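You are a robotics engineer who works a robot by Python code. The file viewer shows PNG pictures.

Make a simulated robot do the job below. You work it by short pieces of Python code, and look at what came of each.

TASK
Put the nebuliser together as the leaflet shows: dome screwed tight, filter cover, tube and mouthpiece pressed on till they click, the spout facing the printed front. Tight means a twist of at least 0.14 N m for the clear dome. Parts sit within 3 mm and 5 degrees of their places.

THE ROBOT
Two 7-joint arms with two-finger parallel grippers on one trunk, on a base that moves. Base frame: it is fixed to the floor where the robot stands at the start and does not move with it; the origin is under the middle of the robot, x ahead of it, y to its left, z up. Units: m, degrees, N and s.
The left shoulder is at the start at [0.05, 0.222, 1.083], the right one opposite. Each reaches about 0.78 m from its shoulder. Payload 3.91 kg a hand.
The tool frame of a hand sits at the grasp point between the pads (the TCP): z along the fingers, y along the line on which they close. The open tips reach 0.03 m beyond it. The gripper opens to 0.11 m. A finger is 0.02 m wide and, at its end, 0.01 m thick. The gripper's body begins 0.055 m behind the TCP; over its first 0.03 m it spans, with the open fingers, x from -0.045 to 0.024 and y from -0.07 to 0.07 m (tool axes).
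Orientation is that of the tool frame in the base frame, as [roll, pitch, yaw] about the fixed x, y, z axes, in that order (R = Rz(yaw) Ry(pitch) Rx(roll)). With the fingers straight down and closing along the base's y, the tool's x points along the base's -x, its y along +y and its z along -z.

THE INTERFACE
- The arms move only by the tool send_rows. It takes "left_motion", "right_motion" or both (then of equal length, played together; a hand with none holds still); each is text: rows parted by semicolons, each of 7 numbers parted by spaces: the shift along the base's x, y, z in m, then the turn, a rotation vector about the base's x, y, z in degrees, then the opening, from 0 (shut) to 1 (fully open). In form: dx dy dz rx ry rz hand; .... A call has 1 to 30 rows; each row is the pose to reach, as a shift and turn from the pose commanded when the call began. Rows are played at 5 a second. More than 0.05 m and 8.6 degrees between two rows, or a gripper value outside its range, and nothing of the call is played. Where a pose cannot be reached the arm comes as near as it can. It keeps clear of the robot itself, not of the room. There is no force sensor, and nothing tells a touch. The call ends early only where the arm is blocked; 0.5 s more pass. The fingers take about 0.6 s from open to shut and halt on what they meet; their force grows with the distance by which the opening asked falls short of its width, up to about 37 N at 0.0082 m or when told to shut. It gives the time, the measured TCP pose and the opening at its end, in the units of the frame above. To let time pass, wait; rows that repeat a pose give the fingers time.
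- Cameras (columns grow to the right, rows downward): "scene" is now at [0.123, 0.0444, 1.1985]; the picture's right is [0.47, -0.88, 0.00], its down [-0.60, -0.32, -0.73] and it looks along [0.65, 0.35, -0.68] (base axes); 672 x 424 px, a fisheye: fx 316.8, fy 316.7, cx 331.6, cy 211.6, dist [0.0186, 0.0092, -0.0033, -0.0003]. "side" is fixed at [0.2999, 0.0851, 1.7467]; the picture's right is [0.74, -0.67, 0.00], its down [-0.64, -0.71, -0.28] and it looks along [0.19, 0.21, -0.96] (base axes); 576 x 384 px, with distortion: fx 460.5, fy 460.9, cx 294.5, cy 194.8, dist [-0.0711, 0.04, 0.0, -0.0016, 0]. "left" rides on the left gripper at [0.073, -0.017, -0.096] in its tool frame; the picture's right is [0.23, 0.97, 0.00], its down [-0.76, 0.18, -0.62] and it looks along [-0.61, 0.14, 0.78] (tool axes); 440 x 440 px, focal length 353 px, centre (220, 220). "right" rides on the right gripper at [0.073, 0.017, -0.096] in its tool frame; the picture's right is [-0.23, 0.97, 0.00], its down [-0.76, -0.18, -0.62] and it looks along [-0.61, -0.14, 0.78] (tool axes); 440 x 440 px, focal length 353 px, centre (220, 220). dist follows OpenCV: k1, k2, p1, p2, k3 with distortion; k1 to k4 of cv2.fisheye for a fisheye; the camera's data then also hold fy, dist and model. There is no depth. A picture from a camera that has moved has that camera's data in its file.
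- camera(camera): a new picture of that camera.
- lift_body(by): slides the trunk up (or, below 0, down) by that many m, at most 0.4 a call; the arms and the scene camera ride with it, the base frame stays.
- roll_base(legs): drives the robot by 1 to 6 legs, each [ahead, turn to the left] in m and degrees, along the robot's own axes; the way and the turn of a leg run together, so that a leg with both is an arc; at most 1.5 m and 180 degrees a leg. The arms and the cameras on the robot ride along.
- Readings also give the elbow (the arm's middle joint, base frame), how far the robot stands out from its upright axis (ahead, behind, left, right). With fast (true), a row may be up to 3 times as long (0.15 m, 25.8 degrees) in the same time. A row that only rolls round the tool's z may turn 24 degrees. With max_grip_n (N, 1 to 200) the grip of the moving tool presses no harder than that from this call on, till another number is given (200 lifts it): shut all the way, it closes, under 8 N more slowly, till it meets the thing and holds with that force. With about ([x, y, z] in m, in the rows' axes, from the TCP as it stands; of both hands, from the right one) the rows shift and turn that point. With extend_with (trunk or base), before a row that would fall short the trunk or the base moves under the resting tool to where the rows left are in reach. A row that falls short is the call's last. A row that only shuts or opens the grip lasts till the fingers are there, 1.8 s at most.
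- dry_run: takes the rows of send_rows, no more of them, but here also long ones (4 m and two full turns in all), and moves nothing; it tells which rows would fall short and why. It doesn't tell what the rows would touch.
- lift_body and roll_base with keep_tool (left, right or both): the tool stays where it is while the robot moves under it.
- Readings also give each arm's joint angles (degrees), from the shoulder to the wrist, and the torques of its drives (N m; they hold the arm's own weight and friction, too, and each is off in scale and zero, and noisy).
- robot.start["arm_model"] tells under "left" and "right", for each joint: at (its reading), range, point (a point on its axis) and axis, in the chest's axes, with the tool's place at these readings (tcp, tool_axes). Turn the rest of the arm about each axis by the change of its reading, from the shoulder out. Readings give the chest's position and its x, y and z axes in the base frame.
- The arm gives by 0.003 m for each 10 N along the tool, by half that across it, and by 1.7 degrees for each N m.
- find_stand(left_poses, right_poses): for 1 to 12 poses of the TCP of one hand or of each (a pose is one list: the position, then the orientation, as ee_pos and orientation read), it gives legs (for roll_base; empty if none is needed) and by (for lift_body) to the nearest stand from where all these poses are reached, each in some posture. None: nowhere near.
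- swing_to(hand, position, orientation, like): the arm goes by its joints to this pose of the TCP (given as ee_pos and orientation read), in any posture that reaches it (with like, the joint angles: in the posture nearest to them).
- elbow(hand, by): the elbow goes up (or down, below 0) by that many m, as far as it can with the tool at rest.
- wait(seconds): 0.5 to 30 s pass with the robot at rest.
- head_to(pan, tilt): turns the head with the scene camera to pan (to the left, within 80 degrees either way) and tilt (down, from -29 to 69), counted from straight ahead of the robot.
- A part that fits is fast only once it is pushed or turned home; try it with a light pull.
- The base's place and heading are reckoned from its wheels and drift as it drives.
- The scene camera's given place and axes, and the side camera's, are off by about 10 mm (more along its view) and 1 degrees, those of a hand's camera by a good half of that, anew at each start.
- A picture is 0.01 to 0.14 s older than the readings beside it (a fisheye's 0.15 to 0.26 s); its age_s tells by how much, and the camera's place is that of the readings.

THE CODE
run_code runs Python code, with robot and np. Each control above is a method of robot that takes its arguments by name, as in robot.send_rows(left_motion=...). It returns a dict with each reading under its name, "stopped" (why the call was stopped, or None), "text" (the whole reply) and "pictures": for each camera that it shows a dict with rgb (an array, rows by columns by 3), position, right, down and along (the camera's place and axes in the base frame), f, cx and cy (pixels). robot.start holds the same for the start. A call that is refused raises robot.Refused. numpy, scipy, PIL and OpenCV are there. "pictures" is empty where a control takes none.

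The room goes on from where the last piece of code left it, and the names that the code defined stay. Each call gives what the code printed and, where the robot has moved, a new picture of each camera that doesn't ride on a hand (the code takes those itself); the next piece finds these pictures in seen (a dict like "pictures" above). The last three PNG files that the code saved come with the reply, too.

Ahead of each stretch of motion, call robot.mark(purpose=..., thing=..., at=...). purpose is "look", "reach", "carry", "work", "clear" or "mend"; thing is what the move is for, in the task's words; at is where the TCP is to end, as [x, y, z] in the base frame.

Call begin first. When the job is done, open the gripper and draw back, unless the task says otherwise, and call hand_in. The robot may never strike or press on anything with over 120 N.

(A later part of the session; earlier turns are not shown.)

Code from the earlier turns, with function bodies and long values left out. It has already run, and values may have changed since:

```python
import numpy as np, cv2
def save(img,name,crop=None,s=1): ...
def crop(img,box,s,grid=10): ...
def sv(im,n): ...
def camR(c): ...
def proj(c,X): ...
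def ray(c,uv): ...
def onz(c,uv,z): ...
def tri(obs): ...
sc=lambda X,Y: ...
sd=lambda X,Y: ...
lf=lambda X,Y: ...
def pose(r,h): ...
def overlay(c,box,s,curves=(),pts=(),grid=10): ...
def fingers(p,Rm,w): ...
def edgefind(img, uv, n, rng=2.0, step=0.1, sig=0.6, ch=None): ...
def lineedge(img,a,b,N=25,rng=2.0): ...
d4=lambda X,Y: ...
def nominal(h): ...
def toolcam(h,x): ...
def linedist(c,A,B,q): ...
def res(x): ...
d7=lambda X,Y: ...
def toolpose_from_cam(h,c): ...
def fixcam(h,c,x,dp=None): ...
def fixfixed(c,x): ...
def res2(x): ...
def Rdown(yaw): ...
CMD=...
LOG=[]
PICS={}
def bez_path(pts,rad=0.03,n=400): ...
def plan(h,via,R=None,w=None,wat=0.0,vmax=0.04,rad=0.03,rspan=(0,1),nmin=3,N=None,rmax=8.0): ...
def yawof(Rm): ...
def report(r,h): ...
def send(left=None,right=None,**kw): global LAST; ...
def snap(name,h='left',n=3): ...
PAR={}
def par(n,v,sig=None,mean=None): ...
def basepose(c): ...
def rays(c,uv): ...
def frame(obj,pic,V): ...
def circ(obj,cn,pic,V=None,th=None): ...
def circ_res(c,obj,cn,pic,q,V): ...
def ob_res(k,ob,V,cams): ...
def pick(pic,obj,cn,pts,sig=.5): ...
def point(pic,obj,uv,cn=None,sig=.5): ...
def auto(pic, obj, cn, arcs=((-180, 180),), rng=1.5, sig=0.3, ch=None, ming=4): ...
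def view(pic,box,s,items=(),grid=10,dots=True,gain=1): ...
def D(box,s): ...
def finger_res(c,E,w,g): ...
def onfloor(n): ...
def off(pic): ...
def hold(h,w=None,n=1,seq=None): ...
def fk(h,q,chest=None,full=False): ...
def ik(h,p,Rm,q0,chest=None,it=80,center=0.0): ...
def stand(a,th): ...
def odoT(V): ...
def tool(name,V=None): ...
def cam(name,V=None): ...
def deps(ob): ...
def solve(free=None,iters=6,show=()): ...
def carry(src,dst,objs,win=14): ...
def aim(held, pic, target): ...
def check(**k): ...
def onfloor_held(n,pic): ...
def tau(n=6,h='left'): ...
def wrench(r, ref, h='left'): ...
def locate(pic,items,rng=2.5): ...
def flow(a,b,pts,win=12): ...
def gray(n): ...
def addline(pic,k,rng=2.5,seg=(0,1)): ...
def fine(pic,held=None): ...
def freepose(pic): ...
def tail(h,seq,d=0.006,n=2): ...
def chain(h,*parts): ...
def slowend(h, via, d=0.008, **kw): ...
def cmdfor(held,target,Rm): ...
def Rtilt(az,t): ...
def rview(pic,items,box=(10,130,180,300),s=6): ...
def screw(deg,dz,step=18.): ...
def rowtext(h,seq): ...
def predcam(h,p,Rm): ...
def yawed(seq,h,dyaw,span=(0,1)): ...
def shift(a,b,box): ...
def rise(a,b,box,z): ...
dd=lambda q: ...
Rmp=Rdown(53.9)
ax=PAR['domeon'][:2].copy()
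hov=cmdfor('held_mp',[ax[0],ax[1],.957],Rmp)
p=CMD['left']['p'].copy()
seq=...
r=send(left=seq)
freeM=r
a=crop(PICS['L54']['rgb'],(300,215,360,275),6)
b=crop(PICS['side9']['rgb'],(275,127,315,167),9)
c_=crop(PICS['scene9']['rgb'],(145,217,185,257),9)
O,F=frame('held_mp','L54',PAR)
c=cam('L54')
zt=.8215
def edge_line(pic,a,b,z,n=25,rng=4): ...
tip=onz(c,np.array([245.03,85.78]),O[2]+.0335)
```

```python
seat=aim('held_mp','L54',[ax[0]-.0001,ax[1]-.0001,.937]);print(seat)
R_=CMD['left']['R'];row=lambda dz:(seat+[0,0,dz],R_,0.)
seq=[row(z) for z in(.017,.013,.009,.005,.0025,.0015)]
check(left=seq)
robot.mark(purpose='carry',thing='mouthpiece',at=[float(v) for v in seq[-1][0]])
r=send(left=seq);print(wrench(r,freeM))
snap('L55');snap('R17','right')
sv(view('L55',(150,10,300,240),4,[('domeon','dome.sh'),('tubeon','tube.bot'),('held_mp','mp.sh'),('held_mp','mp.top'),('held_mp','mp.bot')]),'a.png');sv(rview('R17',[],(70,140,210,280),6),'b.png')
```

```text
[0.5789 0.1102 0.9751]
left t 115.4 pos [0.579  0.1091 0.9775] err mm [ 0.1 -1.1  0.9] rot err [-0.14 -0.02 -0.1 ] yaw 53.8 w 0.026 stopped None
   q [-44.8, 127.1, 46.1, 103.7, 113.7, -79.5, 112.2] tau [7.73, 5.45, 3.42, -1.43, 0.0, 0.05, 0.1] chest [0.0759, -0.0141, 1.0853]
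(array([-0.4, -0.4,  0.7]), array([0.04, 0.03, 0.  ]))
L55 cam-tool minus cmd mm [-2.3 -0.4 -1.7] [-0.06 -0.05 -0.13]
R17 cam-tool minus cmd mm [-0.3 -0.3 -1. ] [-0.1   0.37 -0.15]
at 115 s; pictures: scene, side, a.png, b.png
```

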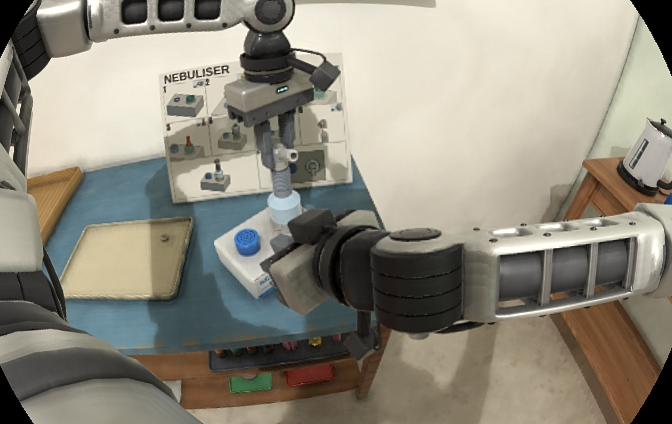

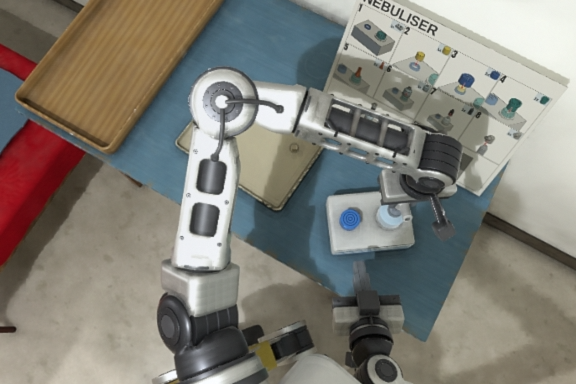

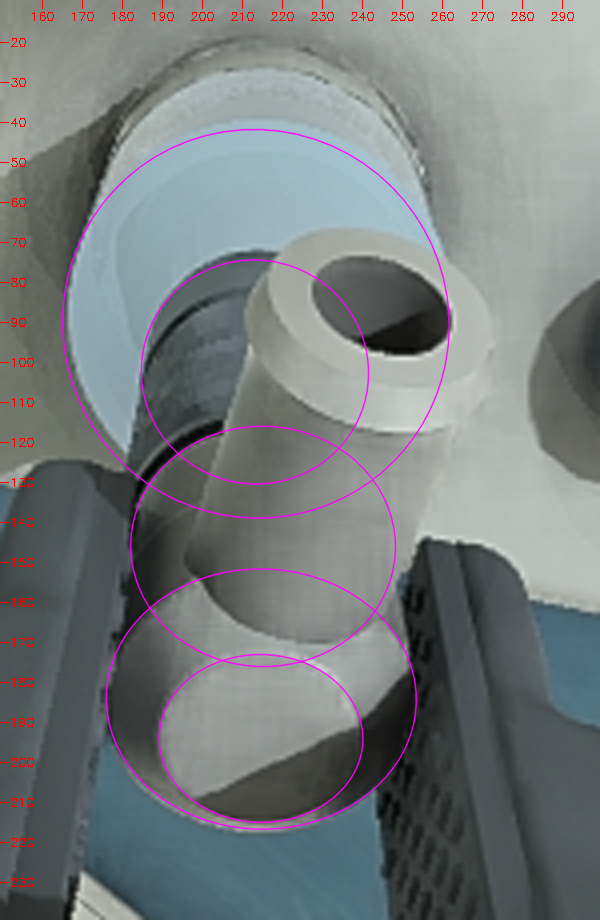

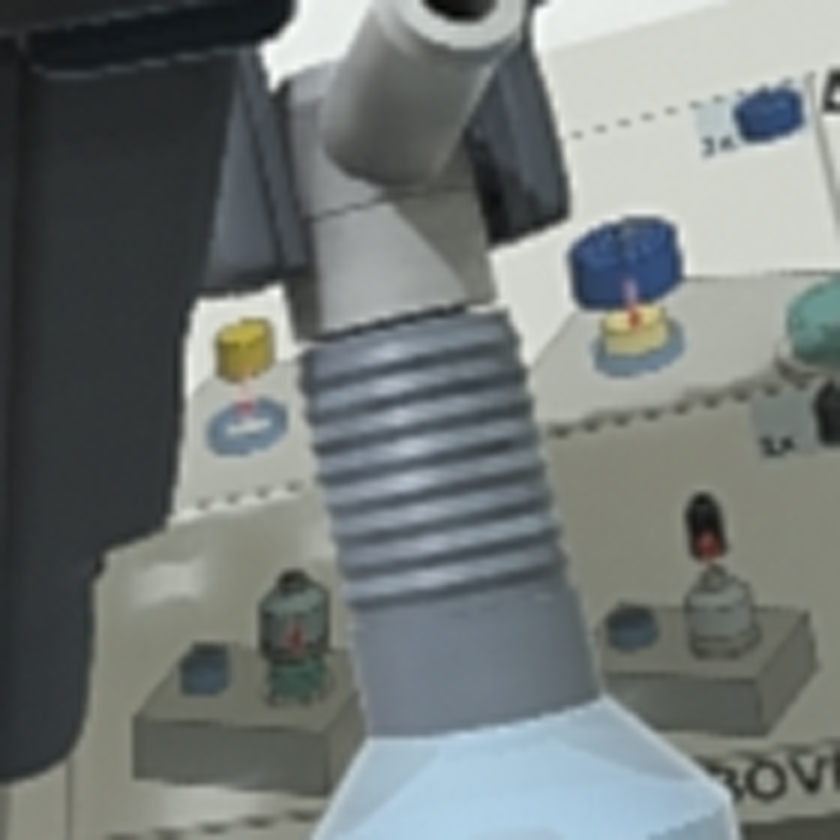

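```python
res={}
for pic in('L54','L55'):
    n='t'+pic;par(n,[ax[0],ax[1],.8277],[.003,.003,.0015])
    auto(pic,n,'dome.sh',arcs=((-60,120),),rng=3,ming=2)
    par('tb_',[PAR['tube.bot'][0],.8874-.8277]);auto(pic,n,'tb_',arcs=((-10,90),),rng=3)
    solve(free=[n],show=[n]);O,F=frame('held_mp',pic,PAR);print(pic,'held minus axis',np.round((O-PAR[n])*1e3,1))
sv(np.hstack([view(pic,(150,10,300,160),4,[('t'+pic,'dome.sh'),('t'+pic,'tb_')]) for pic in('L54','L55')]),'a.png')
sv(np.hstack([rview(pic,[],(110,190,170,270),9) for pic in('R16','R17')]),'b.png')
```

```text
cost 24.0 worst [(('L54', 'tL54', 'tb_'), 8.0), (('L54', 'tL54', 'dome.sh'), 3.6)]
  tL54 [578.7 108.7 828.6] +- [0.1 0.2 0.8]
L54 held minus axis [  0.2   0.1 128.6]
cost 8.6 worst [(('L55', 'tL55', 'dome.sh'), 3.5), (('L55', 'tL55', 'tb_'), 1.4)]
  tL55 [577.9 108.7 827.4] +- [0.1 0.2 0.7]
L55 held minus axis [ -0.6   0.3 111.2]
at 115 s; pictures: a.png, b.png
```

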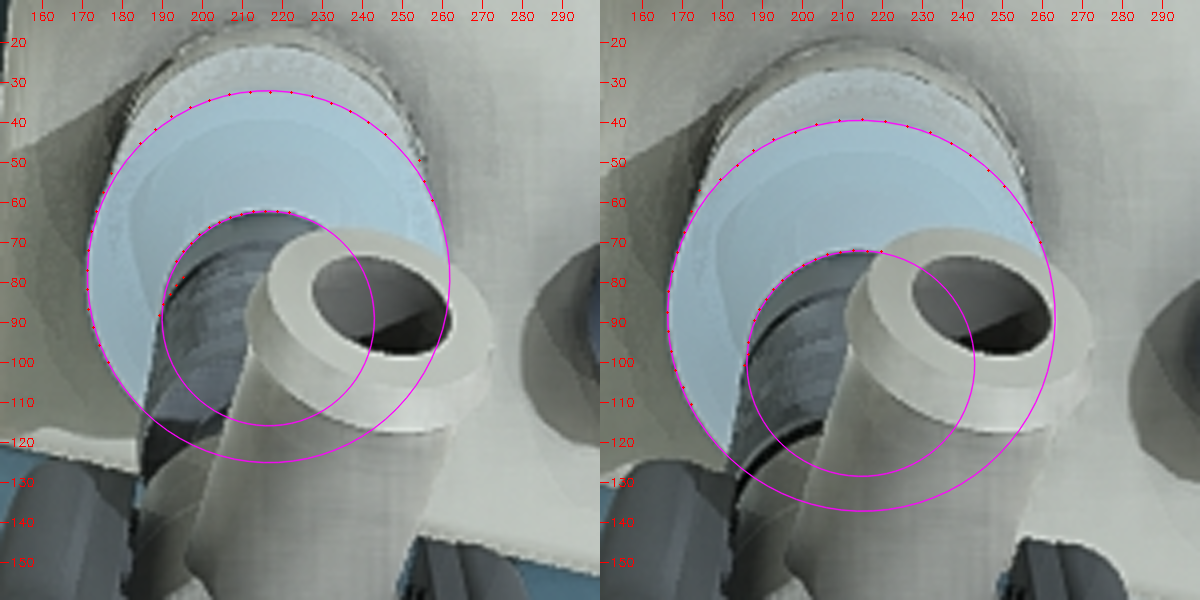

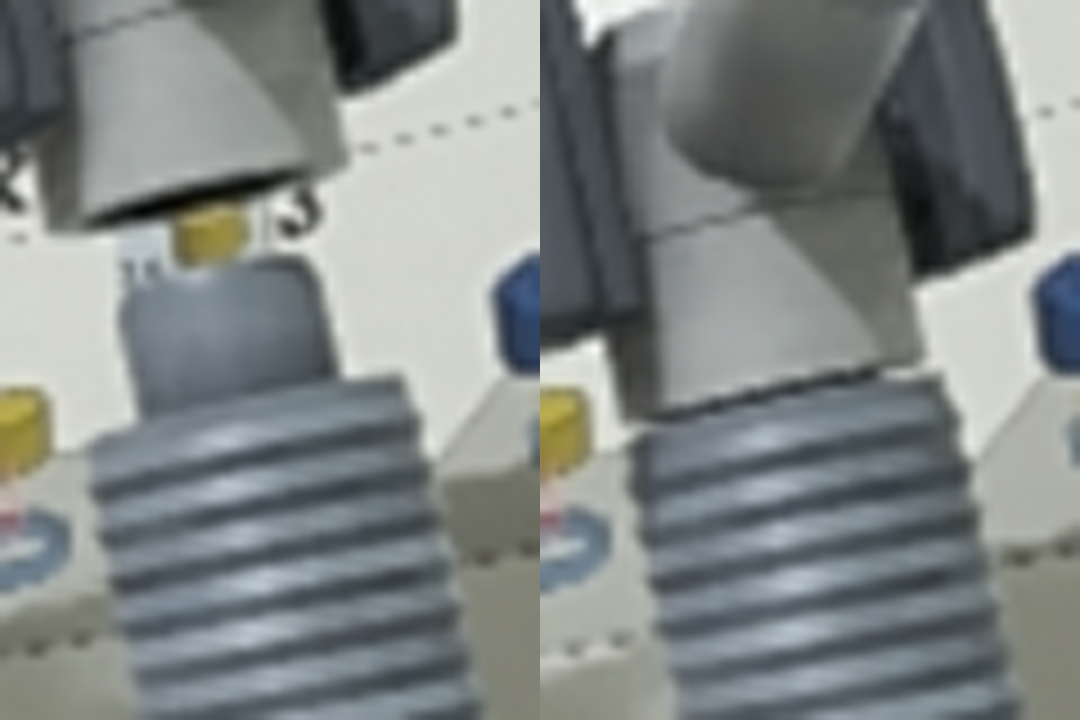

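```python
free55=r
seat=seat+[.0006,-.0004,0]
seq=[row(z) for z in(.0003,-.002,-.005,-.008,-.010,-.010)]
check(left=seq)
robot.mark(purpose='work',thing='mouthpiece',at=[float(v) for v in seat])
r=send(left=seq);print(wrench(r,free55))
snap('L56');snap('R18','right')
sv(np.hstack([crop(PICS[p_]['rgb'],(150,10,300,240),4) for p_ in('L55','L56')]),'a.png')
sv(np.hstack([rview(pic,[],(90,135,180,270),6) for pic in('R17','R18')]),'b.png')
```

```text
left t 116.7 pos [0.5785 0.1101 0.9752] err mm [-1.   0.3 10.1] rot err [-0.12 -0.16 -0.1 ] yaw 53.8 w 0.0261 stopped None
   q [-45.3, 127.4, 45.9, 103.4, 113.6, -79.0, 112.1] tau [2.55, 4.76, 0.05, -0.23, -0.09, 0.87, 0.08] chest [0.0742, -0.0134, 1.0862]
(array([-2.8,  2.9, 15.2]), array([ 0.09, -0.02,  0.01]))
L56 cam-tool minus cmd mm [-1.2 -0.3 10.8] [-0.01 -0.2  -0.06]
R18 cam-tool minus cmd mm [-0.4 -0.4  0.2] [-0.05  0.14 -0.19]
at 117 s; pictures: scene, side, a.png, b.png
```

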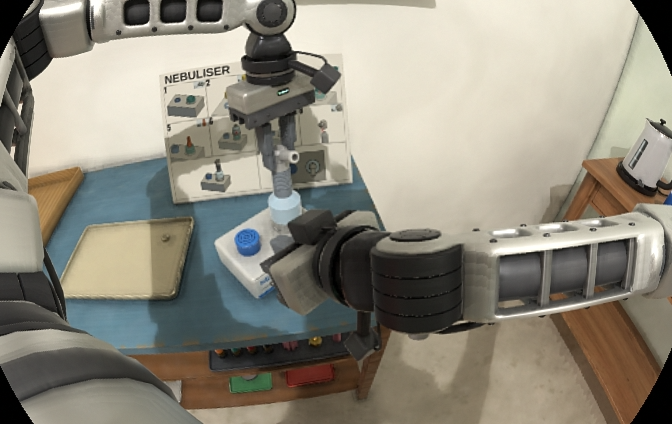

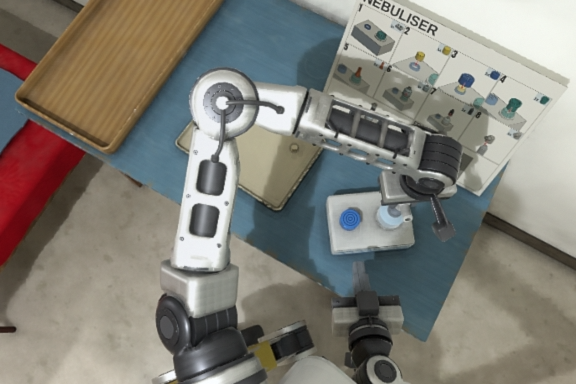

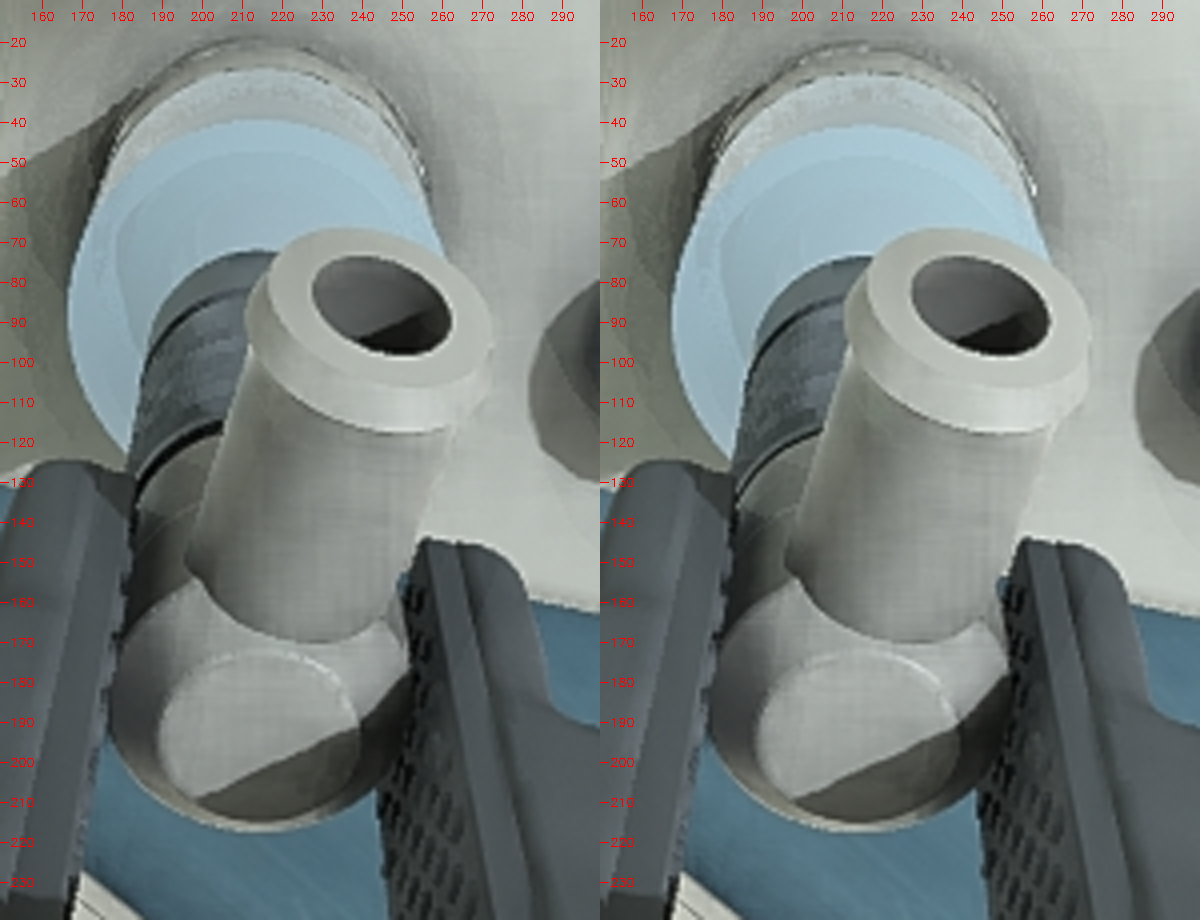

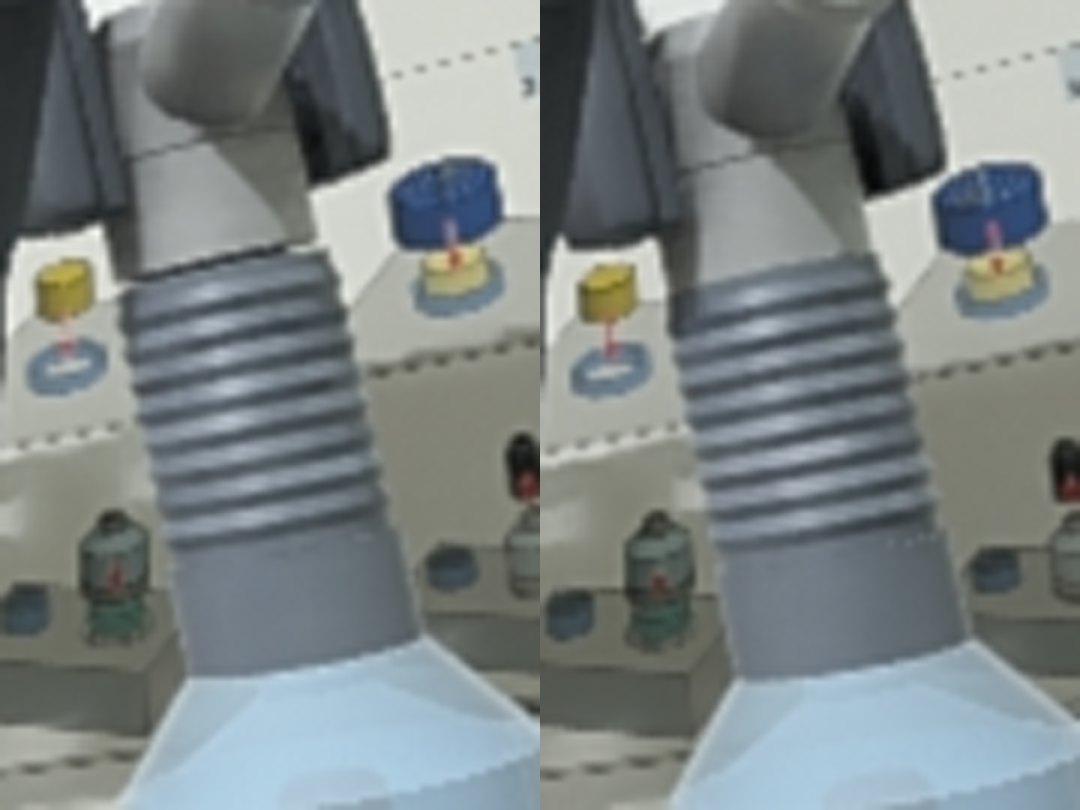

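```python
seq=[row(z) for z in(-.007,-.004,-.0015,.0005,.002,.003)]
robot.mark(purpose='work',thing='mouthpiece',at=[float(v) for v in seq[-1][0]])
r=send(left=seq);print(wrench(r,free55),wrench(r,freeM))
snap('L57');snap('R19','right')
sv(np.hstack([crop(PICS[p_]['rgb'],(150,10,300,240),4) for p_ in('L56','L57')]),'a.png')
sv(np.hstack([rview(pic,[],(90,135,180,270),6) for pic in('R18','R19')]),'b.png')
```

```text
left t 118.1 pos [0.5789 0.1104 0.9753] err mm [-0.6  0.6 -2.8] rot err [-0.02  0.14 -0.1 ] yaw 53.8 w 0.0261 stopped None
   q [-44.9, 127.3, 45.8, 103.4, 114.1, -79.3, 111.9] tau [9.51, 4.89, 3.72, -2.9, -0.32, 0.08, -0.01] chest [0.0751, -0.014, 1.0859]
(array([-2.5, -1.8, -3.2]), array([ 0.17, -0.16,  0.09])) (array([-2.9, -2.2, -2.5]), array([ 0.22, -0.13,  0.09]))
L57 cam-tool minus cmd mm [-0.9  0.2 -3.4] [-0.07  0.16 -0.11]
R19 cam-tool minus cmd mm [-0.7 -0.9 -0.6] [-0.11  0.31 -0.28]
at 118 s; pictures: scene, side, a.png, b.png
```

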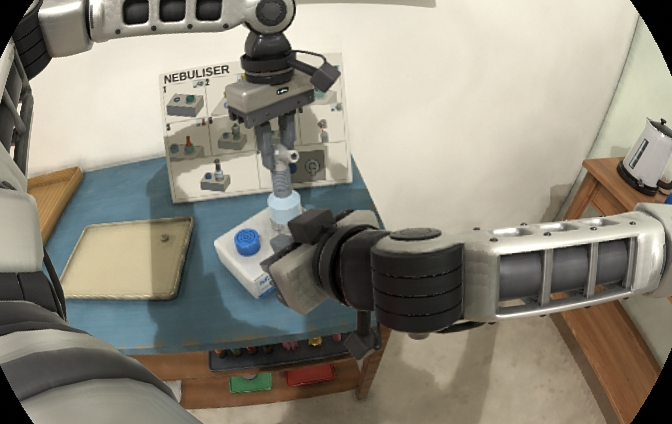

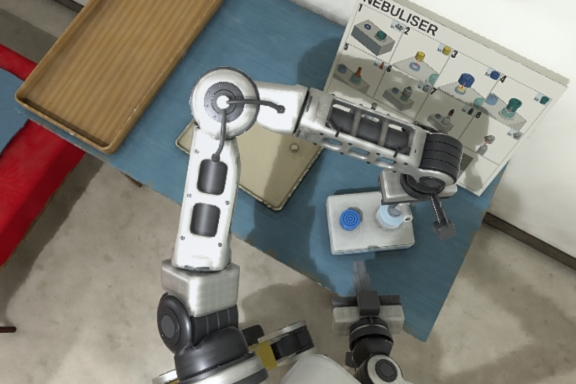

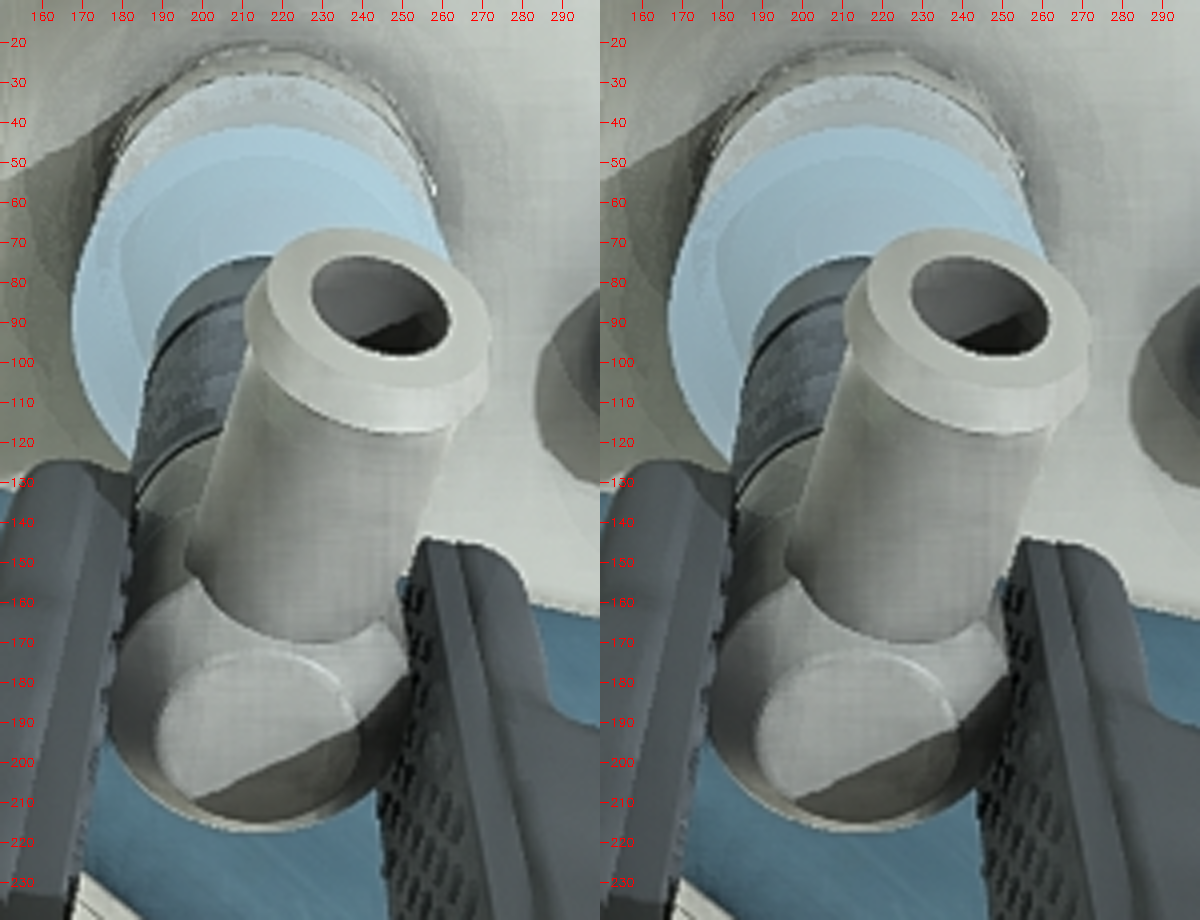

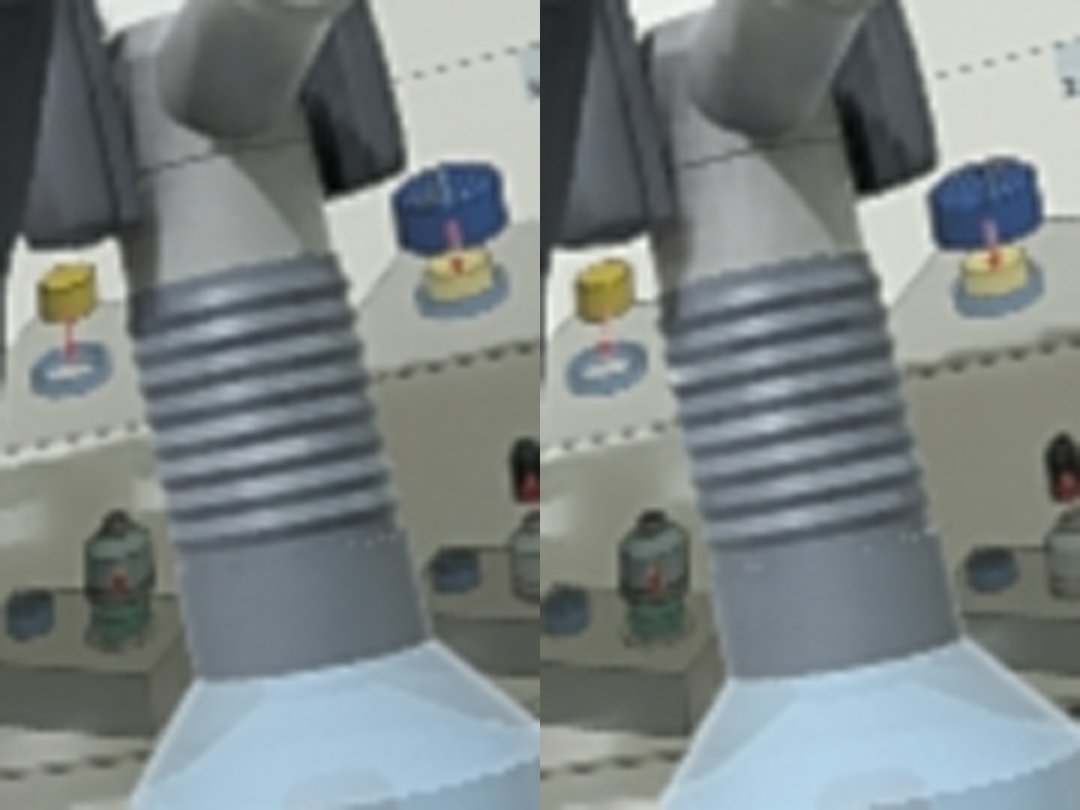

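```python
for i,(r_,c_) in enumerate(LOG):
    p_,R_r=pose(r_,'left');cp=c_['left']['p']
    print(i,round(r_.get('time',r_.get('t',0)),1) if isinstance(r_.get('time',r_.get('t',0)),(int,float)) else '',np.round(cp,4),'err',np.round((p_-cp)*1e3,1),'yaw',round(yawof(c_['left']['R']),1),'g',round(c_['left']['g']*110),'w',r_['left_grip_width'],r_['left_joint torques'])
```

```text
0 0 [0.417 0.391 0.865] err [ 1.2 -0.5  1.1] yaw 14.0 g 50 w 0.0499 [7.39, 7.87, 2.84, -1.31, -0.02, 0.09, 0.11]
1 0 [0.4169 0.3901 0.803 ] err [-0.7  0.2 -1. ] yaw 14.0 g 0 w 0.0227 [7.63, 6.61, 2.67, -1.26, 0.04, 0.04, 0.09]
2 0 [0.513 0.157 0.918] err [-10.9  28.8   1.1] yaw 14.0 g 0 w 0.0227 [10.64, 0.51, 3.16, -1.27, 0.11, 0.09, 0.04]
3 0 [0.5119 0.1574 0.8784] err [ 0.6 -1.   0.2] yaw 14.0 g 0 w 0.0227 [5.82, 6.16, 3.1, -0.04, 0.03, 0.07, 0.12]
4 0 [0.5116 0.1566 0.8605] err [0.7 1.3 0.6] yaw 14.0 g 0 w 0.0227 [5.08, 6.78, 2.77, -0.28, 0.05, 0.25, 0.17]
5 0 [0.5116 0.1566 0.8605] err [ 1.5 -0.1 -0.7] yaw 14.0 g 60 w 0.0598 [5.66, 6.66, 3.2, -0.28, 0.06, 0.07, 0.08]
6 0 [0.5184 0.4979 0.86  ] err [ 0.9 -0.4 -1. ] yaw 14.0 g 60 w 0.0598 [1.65, 13.01, 3.2, 1.42, 0.14, 0.0, 0.16]
7 0 [0.5182 0.4975 0.8007] err [ 0.6 -0.8 -1.4] yaw 14.0 g 0 w 0.0391 [2.06, 14.26, 3.5, 1.27, 0.05, 0.02, 0.08]
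8 0 [0.5124 0.1568 0.8814] err [-1.5 -0.2 -0.3] yaw 14.0 g 0 w 0.0391 [5.96, 6.24, 3.31, -0.31, -0.01, 0.09, 0.02]
9 0 [0.5134 0.1576 0.8588] err [ 0.5  0.3 -0.2] yaw 14.0 g 0 w 0.0391 [6.0, 7.18, 3.41, -1.09, -0.32, 0.07, 0.12]
10 0 [0.5134 0.1576 0.8508] err [-0.2 -0.6  5.7] yaw 14.0 g 0 w 0.0391 [2.95, 6.81, 1.39, -0.9, -0.42, 0.74, 0.01]
11 0 [0.5127 0.1576 0.8438] err [ 0.4 -0.6 12.7] yaw 14.0 g 0 w 0.0391 [0.12, 5.38, -0.85, 0.74, 0.02, 1.32, 0.08]
12 0 [0.5127 0.1576 0.8607] err [ 0.7  1.3 -0.4] yaw 14.0 g 0 w 0.0391 [5.6, 7.53, 2.73, -0.59, 0.05, 0.14, -0.02]
13 0 [0.5122 0.1575 0.878 ] err [ 0.4 -0.1 -0.5] yaw 14.0 g 0 w 0.0391 [5.64, 7.57, 3.0, -0.53, 0.13, 0.05, -0.01]
14 0 [0.5122 0.1575 0.8555] err [0.7 0.4 2. ] yaw 14.0 g 0 w 0.0391 [4.96, 5.59, 1.84, -0.42, -0.18, 0.09, 0.07]
15 0 [0.5117 0.158  0.8375] err [ 1.9  0.8 14.4] yaw 14.0 g 0 w 0.0397 [-0.81, 3.41, -1.37, 1.0, 0.11, 1.81, -0.3]
16 0 [0.512  0.1577 0.8585] err [ 2. -1.  0.] yaw 14.0 g 0 w 0.0401 [6.35, 6.18, 3.06, -0.19, 0.13, 0.14, 0.09]
17 0 [0.512  0.1578 0.8725] err [0.5 0.2 0.2] yaw 14.0 g 0 w 0.0393 [6.34, 7.86, 3.25, -0.3, 0.1, 0.03, 0.1]
18 0 [0.512  0.1578 0.8415] err [0.5 0.2 9.8] yaw 14.0 g 0 w 0.0393 [0.85, 5.82, -0.61, 0.84, 0.1, 1.34, 0.2]
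19 0 [0.512  0.1578 0.853 ] err [ 0.5  0.2 -1.7] yaw 14.0 g 0 w 0.0393 [5.99, 7.18, 3.16, -0.32, 0.14, 0.49, 0.03]
20 0 [0.512  0.1578 0.854 ] err [ 0.6  0.2 -2.7] yaw 14.0 g 0 w 0.0393 [6.67, 7.82, 3.62, -0.14, 0.09, 0.48, 0.1]
21 0 [0.512  0.1578 0.853 ] err [ 0.  -0.7  0.1] yaw 14.0 g 62 w 0.0619 [6.03, 6.08, 2.89, -0.21, 0.17, 0.0, 0.01]
22 0 [0.4315 0.5405 0.868 ] err [ 1.1  0.1 -0.5] yaw 14.0 g 62 w 0.0619 [-0.53, 10.26, 3.46, 1.44, 0.03, 0.07, 0.17]
23 0 [0.4315 0.5398 0.8226] err [ 2.8 -0.6  0.6] yaw 14.0 g 0 w 0.041 [-0.76, 11.23, 3.29, 1.67, 0.04, 0.06, 0.09]
24 0 [0.5809 0.1095 0.9151] err [ 2.4 -1.8 -0.4] yaw 14.0 g 0 w 0.041 [7.63, 4.34, 3.28, -1.2, 0.01, 0.06, 0.06]
25 0 [0.5769 0.1117 0.9075] err [ 2.2 -0.1  0.4] yaw 14.0 g 0 w 0.041 [7.51, 5.7, 3.29, -1.57, 0.1, 0.07, 0.02]
26 0 [0.579  0.1098 0.8815] err [ 0.7 -0.2 -0.1] yaw 14.0 g 0 w 0.041 [8.02, 5.36, 3.49, -1.24, 0.05, 0.1, 0.09]
27 0 [0.579  0.1098 0.8808] err [ 1.8 -0.1 -0.4] yaw 14.0 g 58 w 0.0582 [8.1, 5.22, 2.98, -1.02, 0.06, 0.07, 0.05]
28 0 [0.4708 0.3457 0.872 ] err [ 0.2  0.2 -1.8] yaw 14.0 g 30 w 0.0298 [1.2, 9.58, 3.47, 1.04, 0.06, 0.06, 0.14]
29 0 [0.471  0.3457 0.8311] err [ 0.2 -2.3  0.9] yaw 14.0 g 0 w 0.0132 [1.31, 9.79, 3.29, 1.06, 0.03, 0.03, 0.07]
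30 0 [0.5773 0.1097 0.935 ] err [ 1.1 -1.8  0.1] yaw 14.0 g 0 w 0.0132 [7.7, 4.96, 3.5, -1.43, 0.04, 0.13, 0.03]
31 0 [0.5771 0.1102 0.8934] err [-0.  -0.3 -0.1] yaw 14.0 g 0 w 0.0132 [7.81, 4.92, 3.43, -1.17, 0.07, 0.12, 0.13]
32 0 [0.5771 0.1102 0.8928] err [ 0.7 -1.3 -1. ] yaw 14.0 g 40 w 0.04 [8.09, 5.42, 3.21, -1.19, 0.08, 0.05, 0.08]
33 0 [0.4694 0.4112 0.8099] err [-0.5 -1.3  0.1] yaw 14.0 g 78 w 0.0782 [0.93, 9.24, 3.87, 1.5, 0.01, 0.09, 0.1]
34 0 [0.4694 0.4112 0.8099] err [-0.5 -1.4  0.2] yaw 14.0 g 0 w 0.0524 [0.82, 9.29, 3.35, 1.25, 0.08, 0.06, 0.05]
35 0 [0.5784 0.1088 0.9099] err [ 1.  -0.5  0.6] yaw 104.0 g 0 w 0.0524 [7.65, 5.21, 3.14, -1.09, 0.02, 0.1, 0.08]
36 0 [0.5789 0.109  0.8772] err [-0.6 -0.3  2.6] yaw 104.0 g 0 w 0.0524 [6.75, 5.45, 2.74, -1.29, 0.01, 0.41, 0.01]
37 0 [0.5785 0.1098 0.8752] err [-0.3 -0.   3.4] yaw -58.0 g 0 w 0.0524 [6.87, 5.43, 3.3, -1.26, -0.03, 0.67, 0.02]
38 0 [0.5787 0.1097 0.8737] err [0.5 0.2 2.2] yaw 134.0 g 0 w 0.0524 [6.56, 2.84, 2.19, -1.62, -0.34, 0.11, -0.03]
39 0 [0.578  0.1094 0.8757] err [-0.6 -0.9  0.3] yaw 44.0 g 0 w 0.0525 [7.91, 5.6, 2.77, -1.36, 0.26, -0.05, 0.05]
40 0 [0.5786 0.1101 0.8727] err [ 0.5 -1.3  1.3] yaw -131.0 g 0 w 0.0525 [6.96, 5.34, 2.72, -0.52, 0.14, 0.02, -0.06]
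41 0 [0.5788 0.1099 0.8724] err [ 0.6 -1.6  1.2] yaw -166.0 g 0 w 0.0525 [6.79, 3.9, 2.76, -0.71, 0.0, 0.07, -0.35]
42 0 [0.5788 0.1099 0.8734] err [ 0.4 -1.6  0.6] yaw -166.0 g 72 w 0.0722 [7.98, 4.48, 3.03, -0.84, 0.03, 0.09, 0.11]
43 0 [0.534  0.4215 0.8104] err [-0.4  0.5 -0.1] yaw 14.0 g 44 w 0.0445 [2.66, 13.16, 3.54, 1.12, 0.04, 0.04, 0.03]
44 0 [0.534  0.4215 0.8104] err [-0.4  0.6 -0.1] yaw 14.0 g 0 w 0.0267 [2.43, 13.39, 3.53, 1.41, 0.09, 0.02, 0.07]
45 0 [0.5781 0.1092 0.9539] err [1.  0.9 0.2] yaw 14.0 g 0 w 0.0267 [7.77, 5.32, 3.55, -1.05, 0.03, 0.12, 0.04]
46 0 [0.5785 0.109  0.9363] err [ 0.8 -0.8  0.6] yaw 14.0 g 0 w 0.0267 [7.86, 5.09, 3.7, -1.28, -0.04, 0.29, 0.17]
47 0 [0.5785 0.109  0.9235] err [ 0.  -0.  10.5] yaw 14.0 g 0 w 0.0267 [0.93, 6.5, 0.22, -0.11, -0.01, 1.6, 0.08]
48 0 [0.5785 0.109  0.9356] err [ 0.1  0.3 -1.5] yaw 14.0 g 0 w 0.0267 [8.08, 5.01, 3.46, -1.58, 0.05, 0.14, -0.06]
49 0 [0.5785 0.109  0.9371] err [ 0.1  0.3 -3. ] yaw 14.0 g 0 w 0.0267 [10.3, 4.57, 4.03, -1.74, 0.08, -0.06, -0.01]
50 0 [0.5785 0.109  0.9341] err [ 1.1  0.5 -1.6] yaw 14.0 g 46 w 0.0461 [7.51, 5.63, 3.41, -0.9, 0.0, 0.15, 0.1]
51 0 [0.5496 0.3694 0.8026] err [ 0.3 -2.1 -0.9] yaw 14.6 g 46 w 0.0461 [3.6, 13.87, 3.53, 0.89, 0.04, 0.11, 0.05]
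52 0 [0.5496 0.3694 0.8026] err [ 0.4 -2.1 -0.7] yaw 14.6 g 0 w 0.026 [3.6, 13.73, 3.47, 1.11, 0.15, 0.04, 0.07]
53 0 [0.579  0.1098 0.9952] err [ 0.5 -0.5 -0.6] yaw 53.9 g 0 w 0.026 [8.16, 6.23, 3.48, -1.42, 0.11, 0.02, 0.1]
54 0 [0.5789 0.1102 0.9766] err [ 0.1 -1.1  0.9] yaw 53.9 g 0 w 0.026 [7.73, 5.45, 3.42, -1.43, 0.0, 0.05, 0.1]
55 0 [0.5795 0.1098 0.9651] err [-1.   0.3 10.1] yaw 53.9 g 0 w 0.0261 [2.55, 4.76, 0.05, -0.23, -0.09, 0.87, 0.08]
56 0 [0.5795 0.1098 0.9781] err [-0.6  0.6 -2.8] yaw 53.9 g 0 w 0.0261 [9.51, 4.89, 3.72, -2.9, -0.32, 0.08, -0.01]
at 118 s; pictures: none, as the robot has not moved
```

```python
for n in ['L%d'%i for i in range(10,24)]:
    if n in PICS: c=PICS[n];print(n,np.round(c['cmd']['p'],4),round(c['cmd']['g']*110),c['w'],np.round(c['read'][0],4))
ims=[PICS[n]['rgb'] for n in('L19','L20','L21','L22')]
sv(np.vstack([np.hstack(ims[:2]),np.hstack(ims[2:])]),'a.png')
```

```text
L10 [0.5124 0.1568 0.8814] 0 0.0391 [0.5109 0.1566 0.8811]
L11 [0.5134 0.1576 0.8588] 0 0.0391 [0.5139 0.1579 0.8586]
L12 [0.5134 0.1576 0.8508] 0 0.0391 [0.5132 0.157  0.8565]
L13 [0.5127 0.1576 0.8438] 0 0.0391 [0.5131 0.157  0.8565]
L14 [0.5127 0.1576 0.8607] 0 0.0391 [0.5134 0.1589 0.8603]
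L15 [0.5122 0.1575 0.878 ] 0 0.0391 [0.5126 0.1574 0.8775]
L16 [0.5122 0.1575 0.8555] 0 0.0391 [0.5129 0.1579 0.8575]
L17 [0.5117 0.158  0.8375] 0 0.0397 [0.5136 0.1588 0.8519]
L18 [0.512  0.1577 0.8585] 0 0.0401 [0.514  0.1567 0.8585]
L19 [0.512  0.1578 0.8415] 0 0.0393 [0.5125 0.158  0.8513]
L20 [0.512  0.1578 0.853 ] 0 0.0393 [0.5125 0.158  0.8513]
L21 [0.512  0.1578 0.854 ] 0 0.0393 [0.5126 0.158  0.8513]
L22 [0.512  0.1578 0.853 ] 62 0.0619 [0.512  0.1571 0.8531]
L23 [0.4315 0.5405 0.868 ] 62 0.0619 [0.4326 0.5406 0.8675]
at 118 s; pictures: a.png
```

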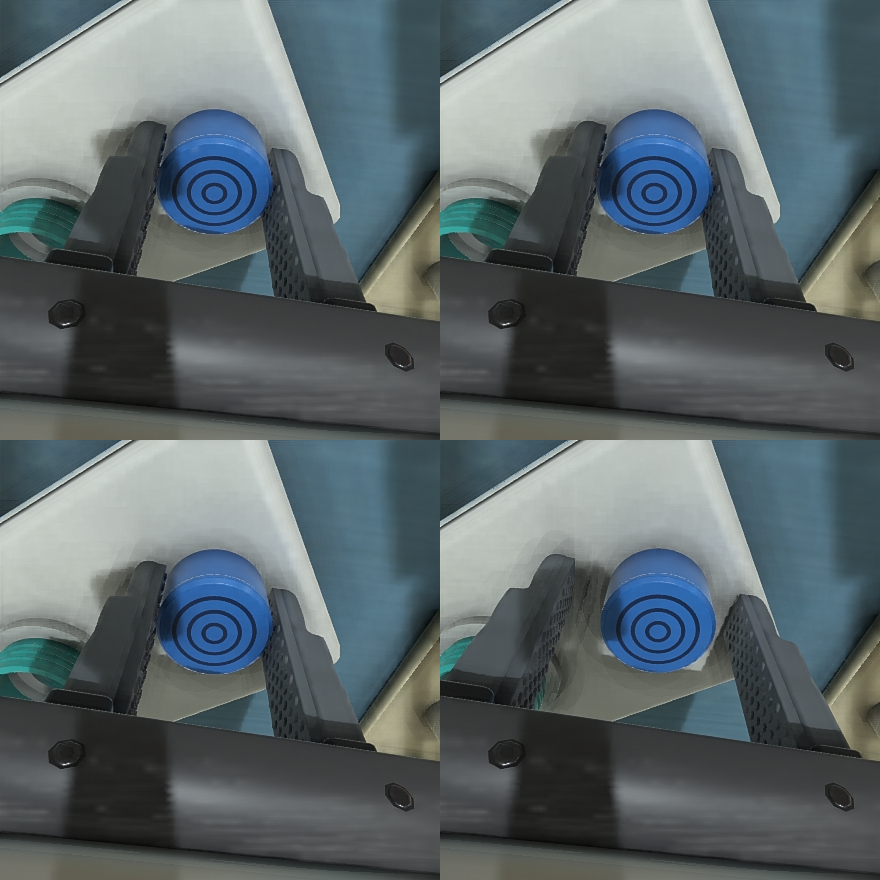

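```python
from scipy.optimize import least_squares
from scipy.ndimage import map_coordinates,gaussian_filter
def tshift(a,b,mask,z):
    # translation of the camera from a to b against a flat patch at height z (rotation taken as none)
    c=cam(a);ys,xs=np.nonzero(mask);P=np.array([onz(c,np.array([x,y],float),z) for x,y in zip(xs[::2],ys[::2])])
    A=gaussian_filter(PICS[a]['rgb'].astype(float).mean(2),.8);B=gaussian_filter(PICS[b]['rgb'].astype(float).mean(2),.8);va=A[ys[::2],xs[::2]]
    best=None
    for t0 in([0,0,0],[0,-1,1],[0,1,1],[1,0,0],[-1,0,0]):
        def f(x):
            uv=proj(c,P-x[:3]*1e-3);return map_coordinates(B,[uv[:,1],uv[:,0]],order=1)*x[3]+x[4]-va
        s_=least_squares(f,np.r_[t0,1,0.],loss='soft_l1',f_scale=3,diff_step=None)
        if best is None or s_.cost<best.cost: best=s_
    return np.round(best.x[:3],2),round(float(np.sqrt(np.mean(best.fun**2))),1)
m=np.zeros((440,440),np.uint8);cv2.ellipse(m,(214,194),(45,38),0,0,360,1,-1)
for b in('L19','L20','L22'): print('L21 ->',b,'hand against cover',tshift('L21',b,m,.845))
# housing edges: distance of hand to housing
for n in('L19','L20','L21','L22'):
    c=dict(cam('L21'));c['rgb']=PICS[n]['rgb'];PICS['_t']=dict(PICS['L21'],rgb=PICS[n]['rgb']);PAR['pose__t']=PAR['pose_L21'].copy()
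    print(n,edge_line('_t',(8,84),(125,6),.8215,rng=4),edge_line('_t',(272,15),(332,190),.8215,rng=4))
PICS.pop('_t');PAR.pop('pose__t')
```

```text
L21 -> L19 hand against cover (array([ 0.  , -0.  ,  0.02]), 1.1)
L21 -> L20 hand against cover (array([-0.02, -0.01,  0.02]), 0.7)
L21 -> L22 hand against cover (array([ 0.42, -1.21,  1.34]), 4.2)
L19 (np.float64(144.25), array([0.4949, 0.0981]), 20, np.float64(0.13)) (np.float64(53.46), array([0.4796, 0.1782]), 25, np.float64(0.03))
L20 (np.float64(144.29), array([0.4957, 0.0975]), 21, np.float64(0.14)) (np.float64(53.44), array([0.4796, 0.1782]), 25, np.float64(0.03))
L21 (np.float64(144.3), array([0.496 , 0.0973]), 21, np.float64(0.13)) (np.float64(53.39), array([0.4796, 0.1781]), 25, np.float64(0.04))
L22 (np.float64(143.42), array([0.4978, 0.0968]), 25, np.float64(0.02)) (np.float64(52.76), array([0.4878, 0.1899]), 7, np.float64(0.37))
at 118 s; pictures: none, as the robot has not moved
```

```python
seq=[row(.0006)];seq+=hold('left',w=.056,seq=seq)
robot.mark(purpose='clear',thing='mouthpiece',at=[float(v) for v in seq[-1][0]])
r=send(left=seq)
snap('L58');snap('R20','right')
sv(np.hstack([crop(PICS[p_]['rgb'],(150,10,300,240),4) for p_ in('L57','L58')]),'a.png')
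sv(np.hstack([rview(pic,[],(90,135,180,280),6) for pic in('R19','R20')]),'b.png')
sv(PICS['L58']['rgb'],'c.png')
```

```text
left t 118.8 pos [0.5818 0.1119 0.9769] err mm [2.3 2.1 1.2] rot err [-0.1  0.2 -0.1] yaw 53.8 w 0.0554 stopped None
   q [-45.1, 127.5, 45.8, 102.8, 114.2, -79.3, 111.5] tau [8.43, 6.48, 2.93, -1.13, -0.02, 0.1, 0.12] chest [0.0751, -0.0139, 1.0861]
L58 cam-tool minus cmd mm [ 1.2 -0.2 -0.6] [-0.2   0.18 -0.07]
R20 cam-tool minus cmd mm [-0.7 -0.8 -0.7] [-0.11  0.3  -0.28]
at 119 s; pictures: scene, side, a.png, b.png, c.png
```

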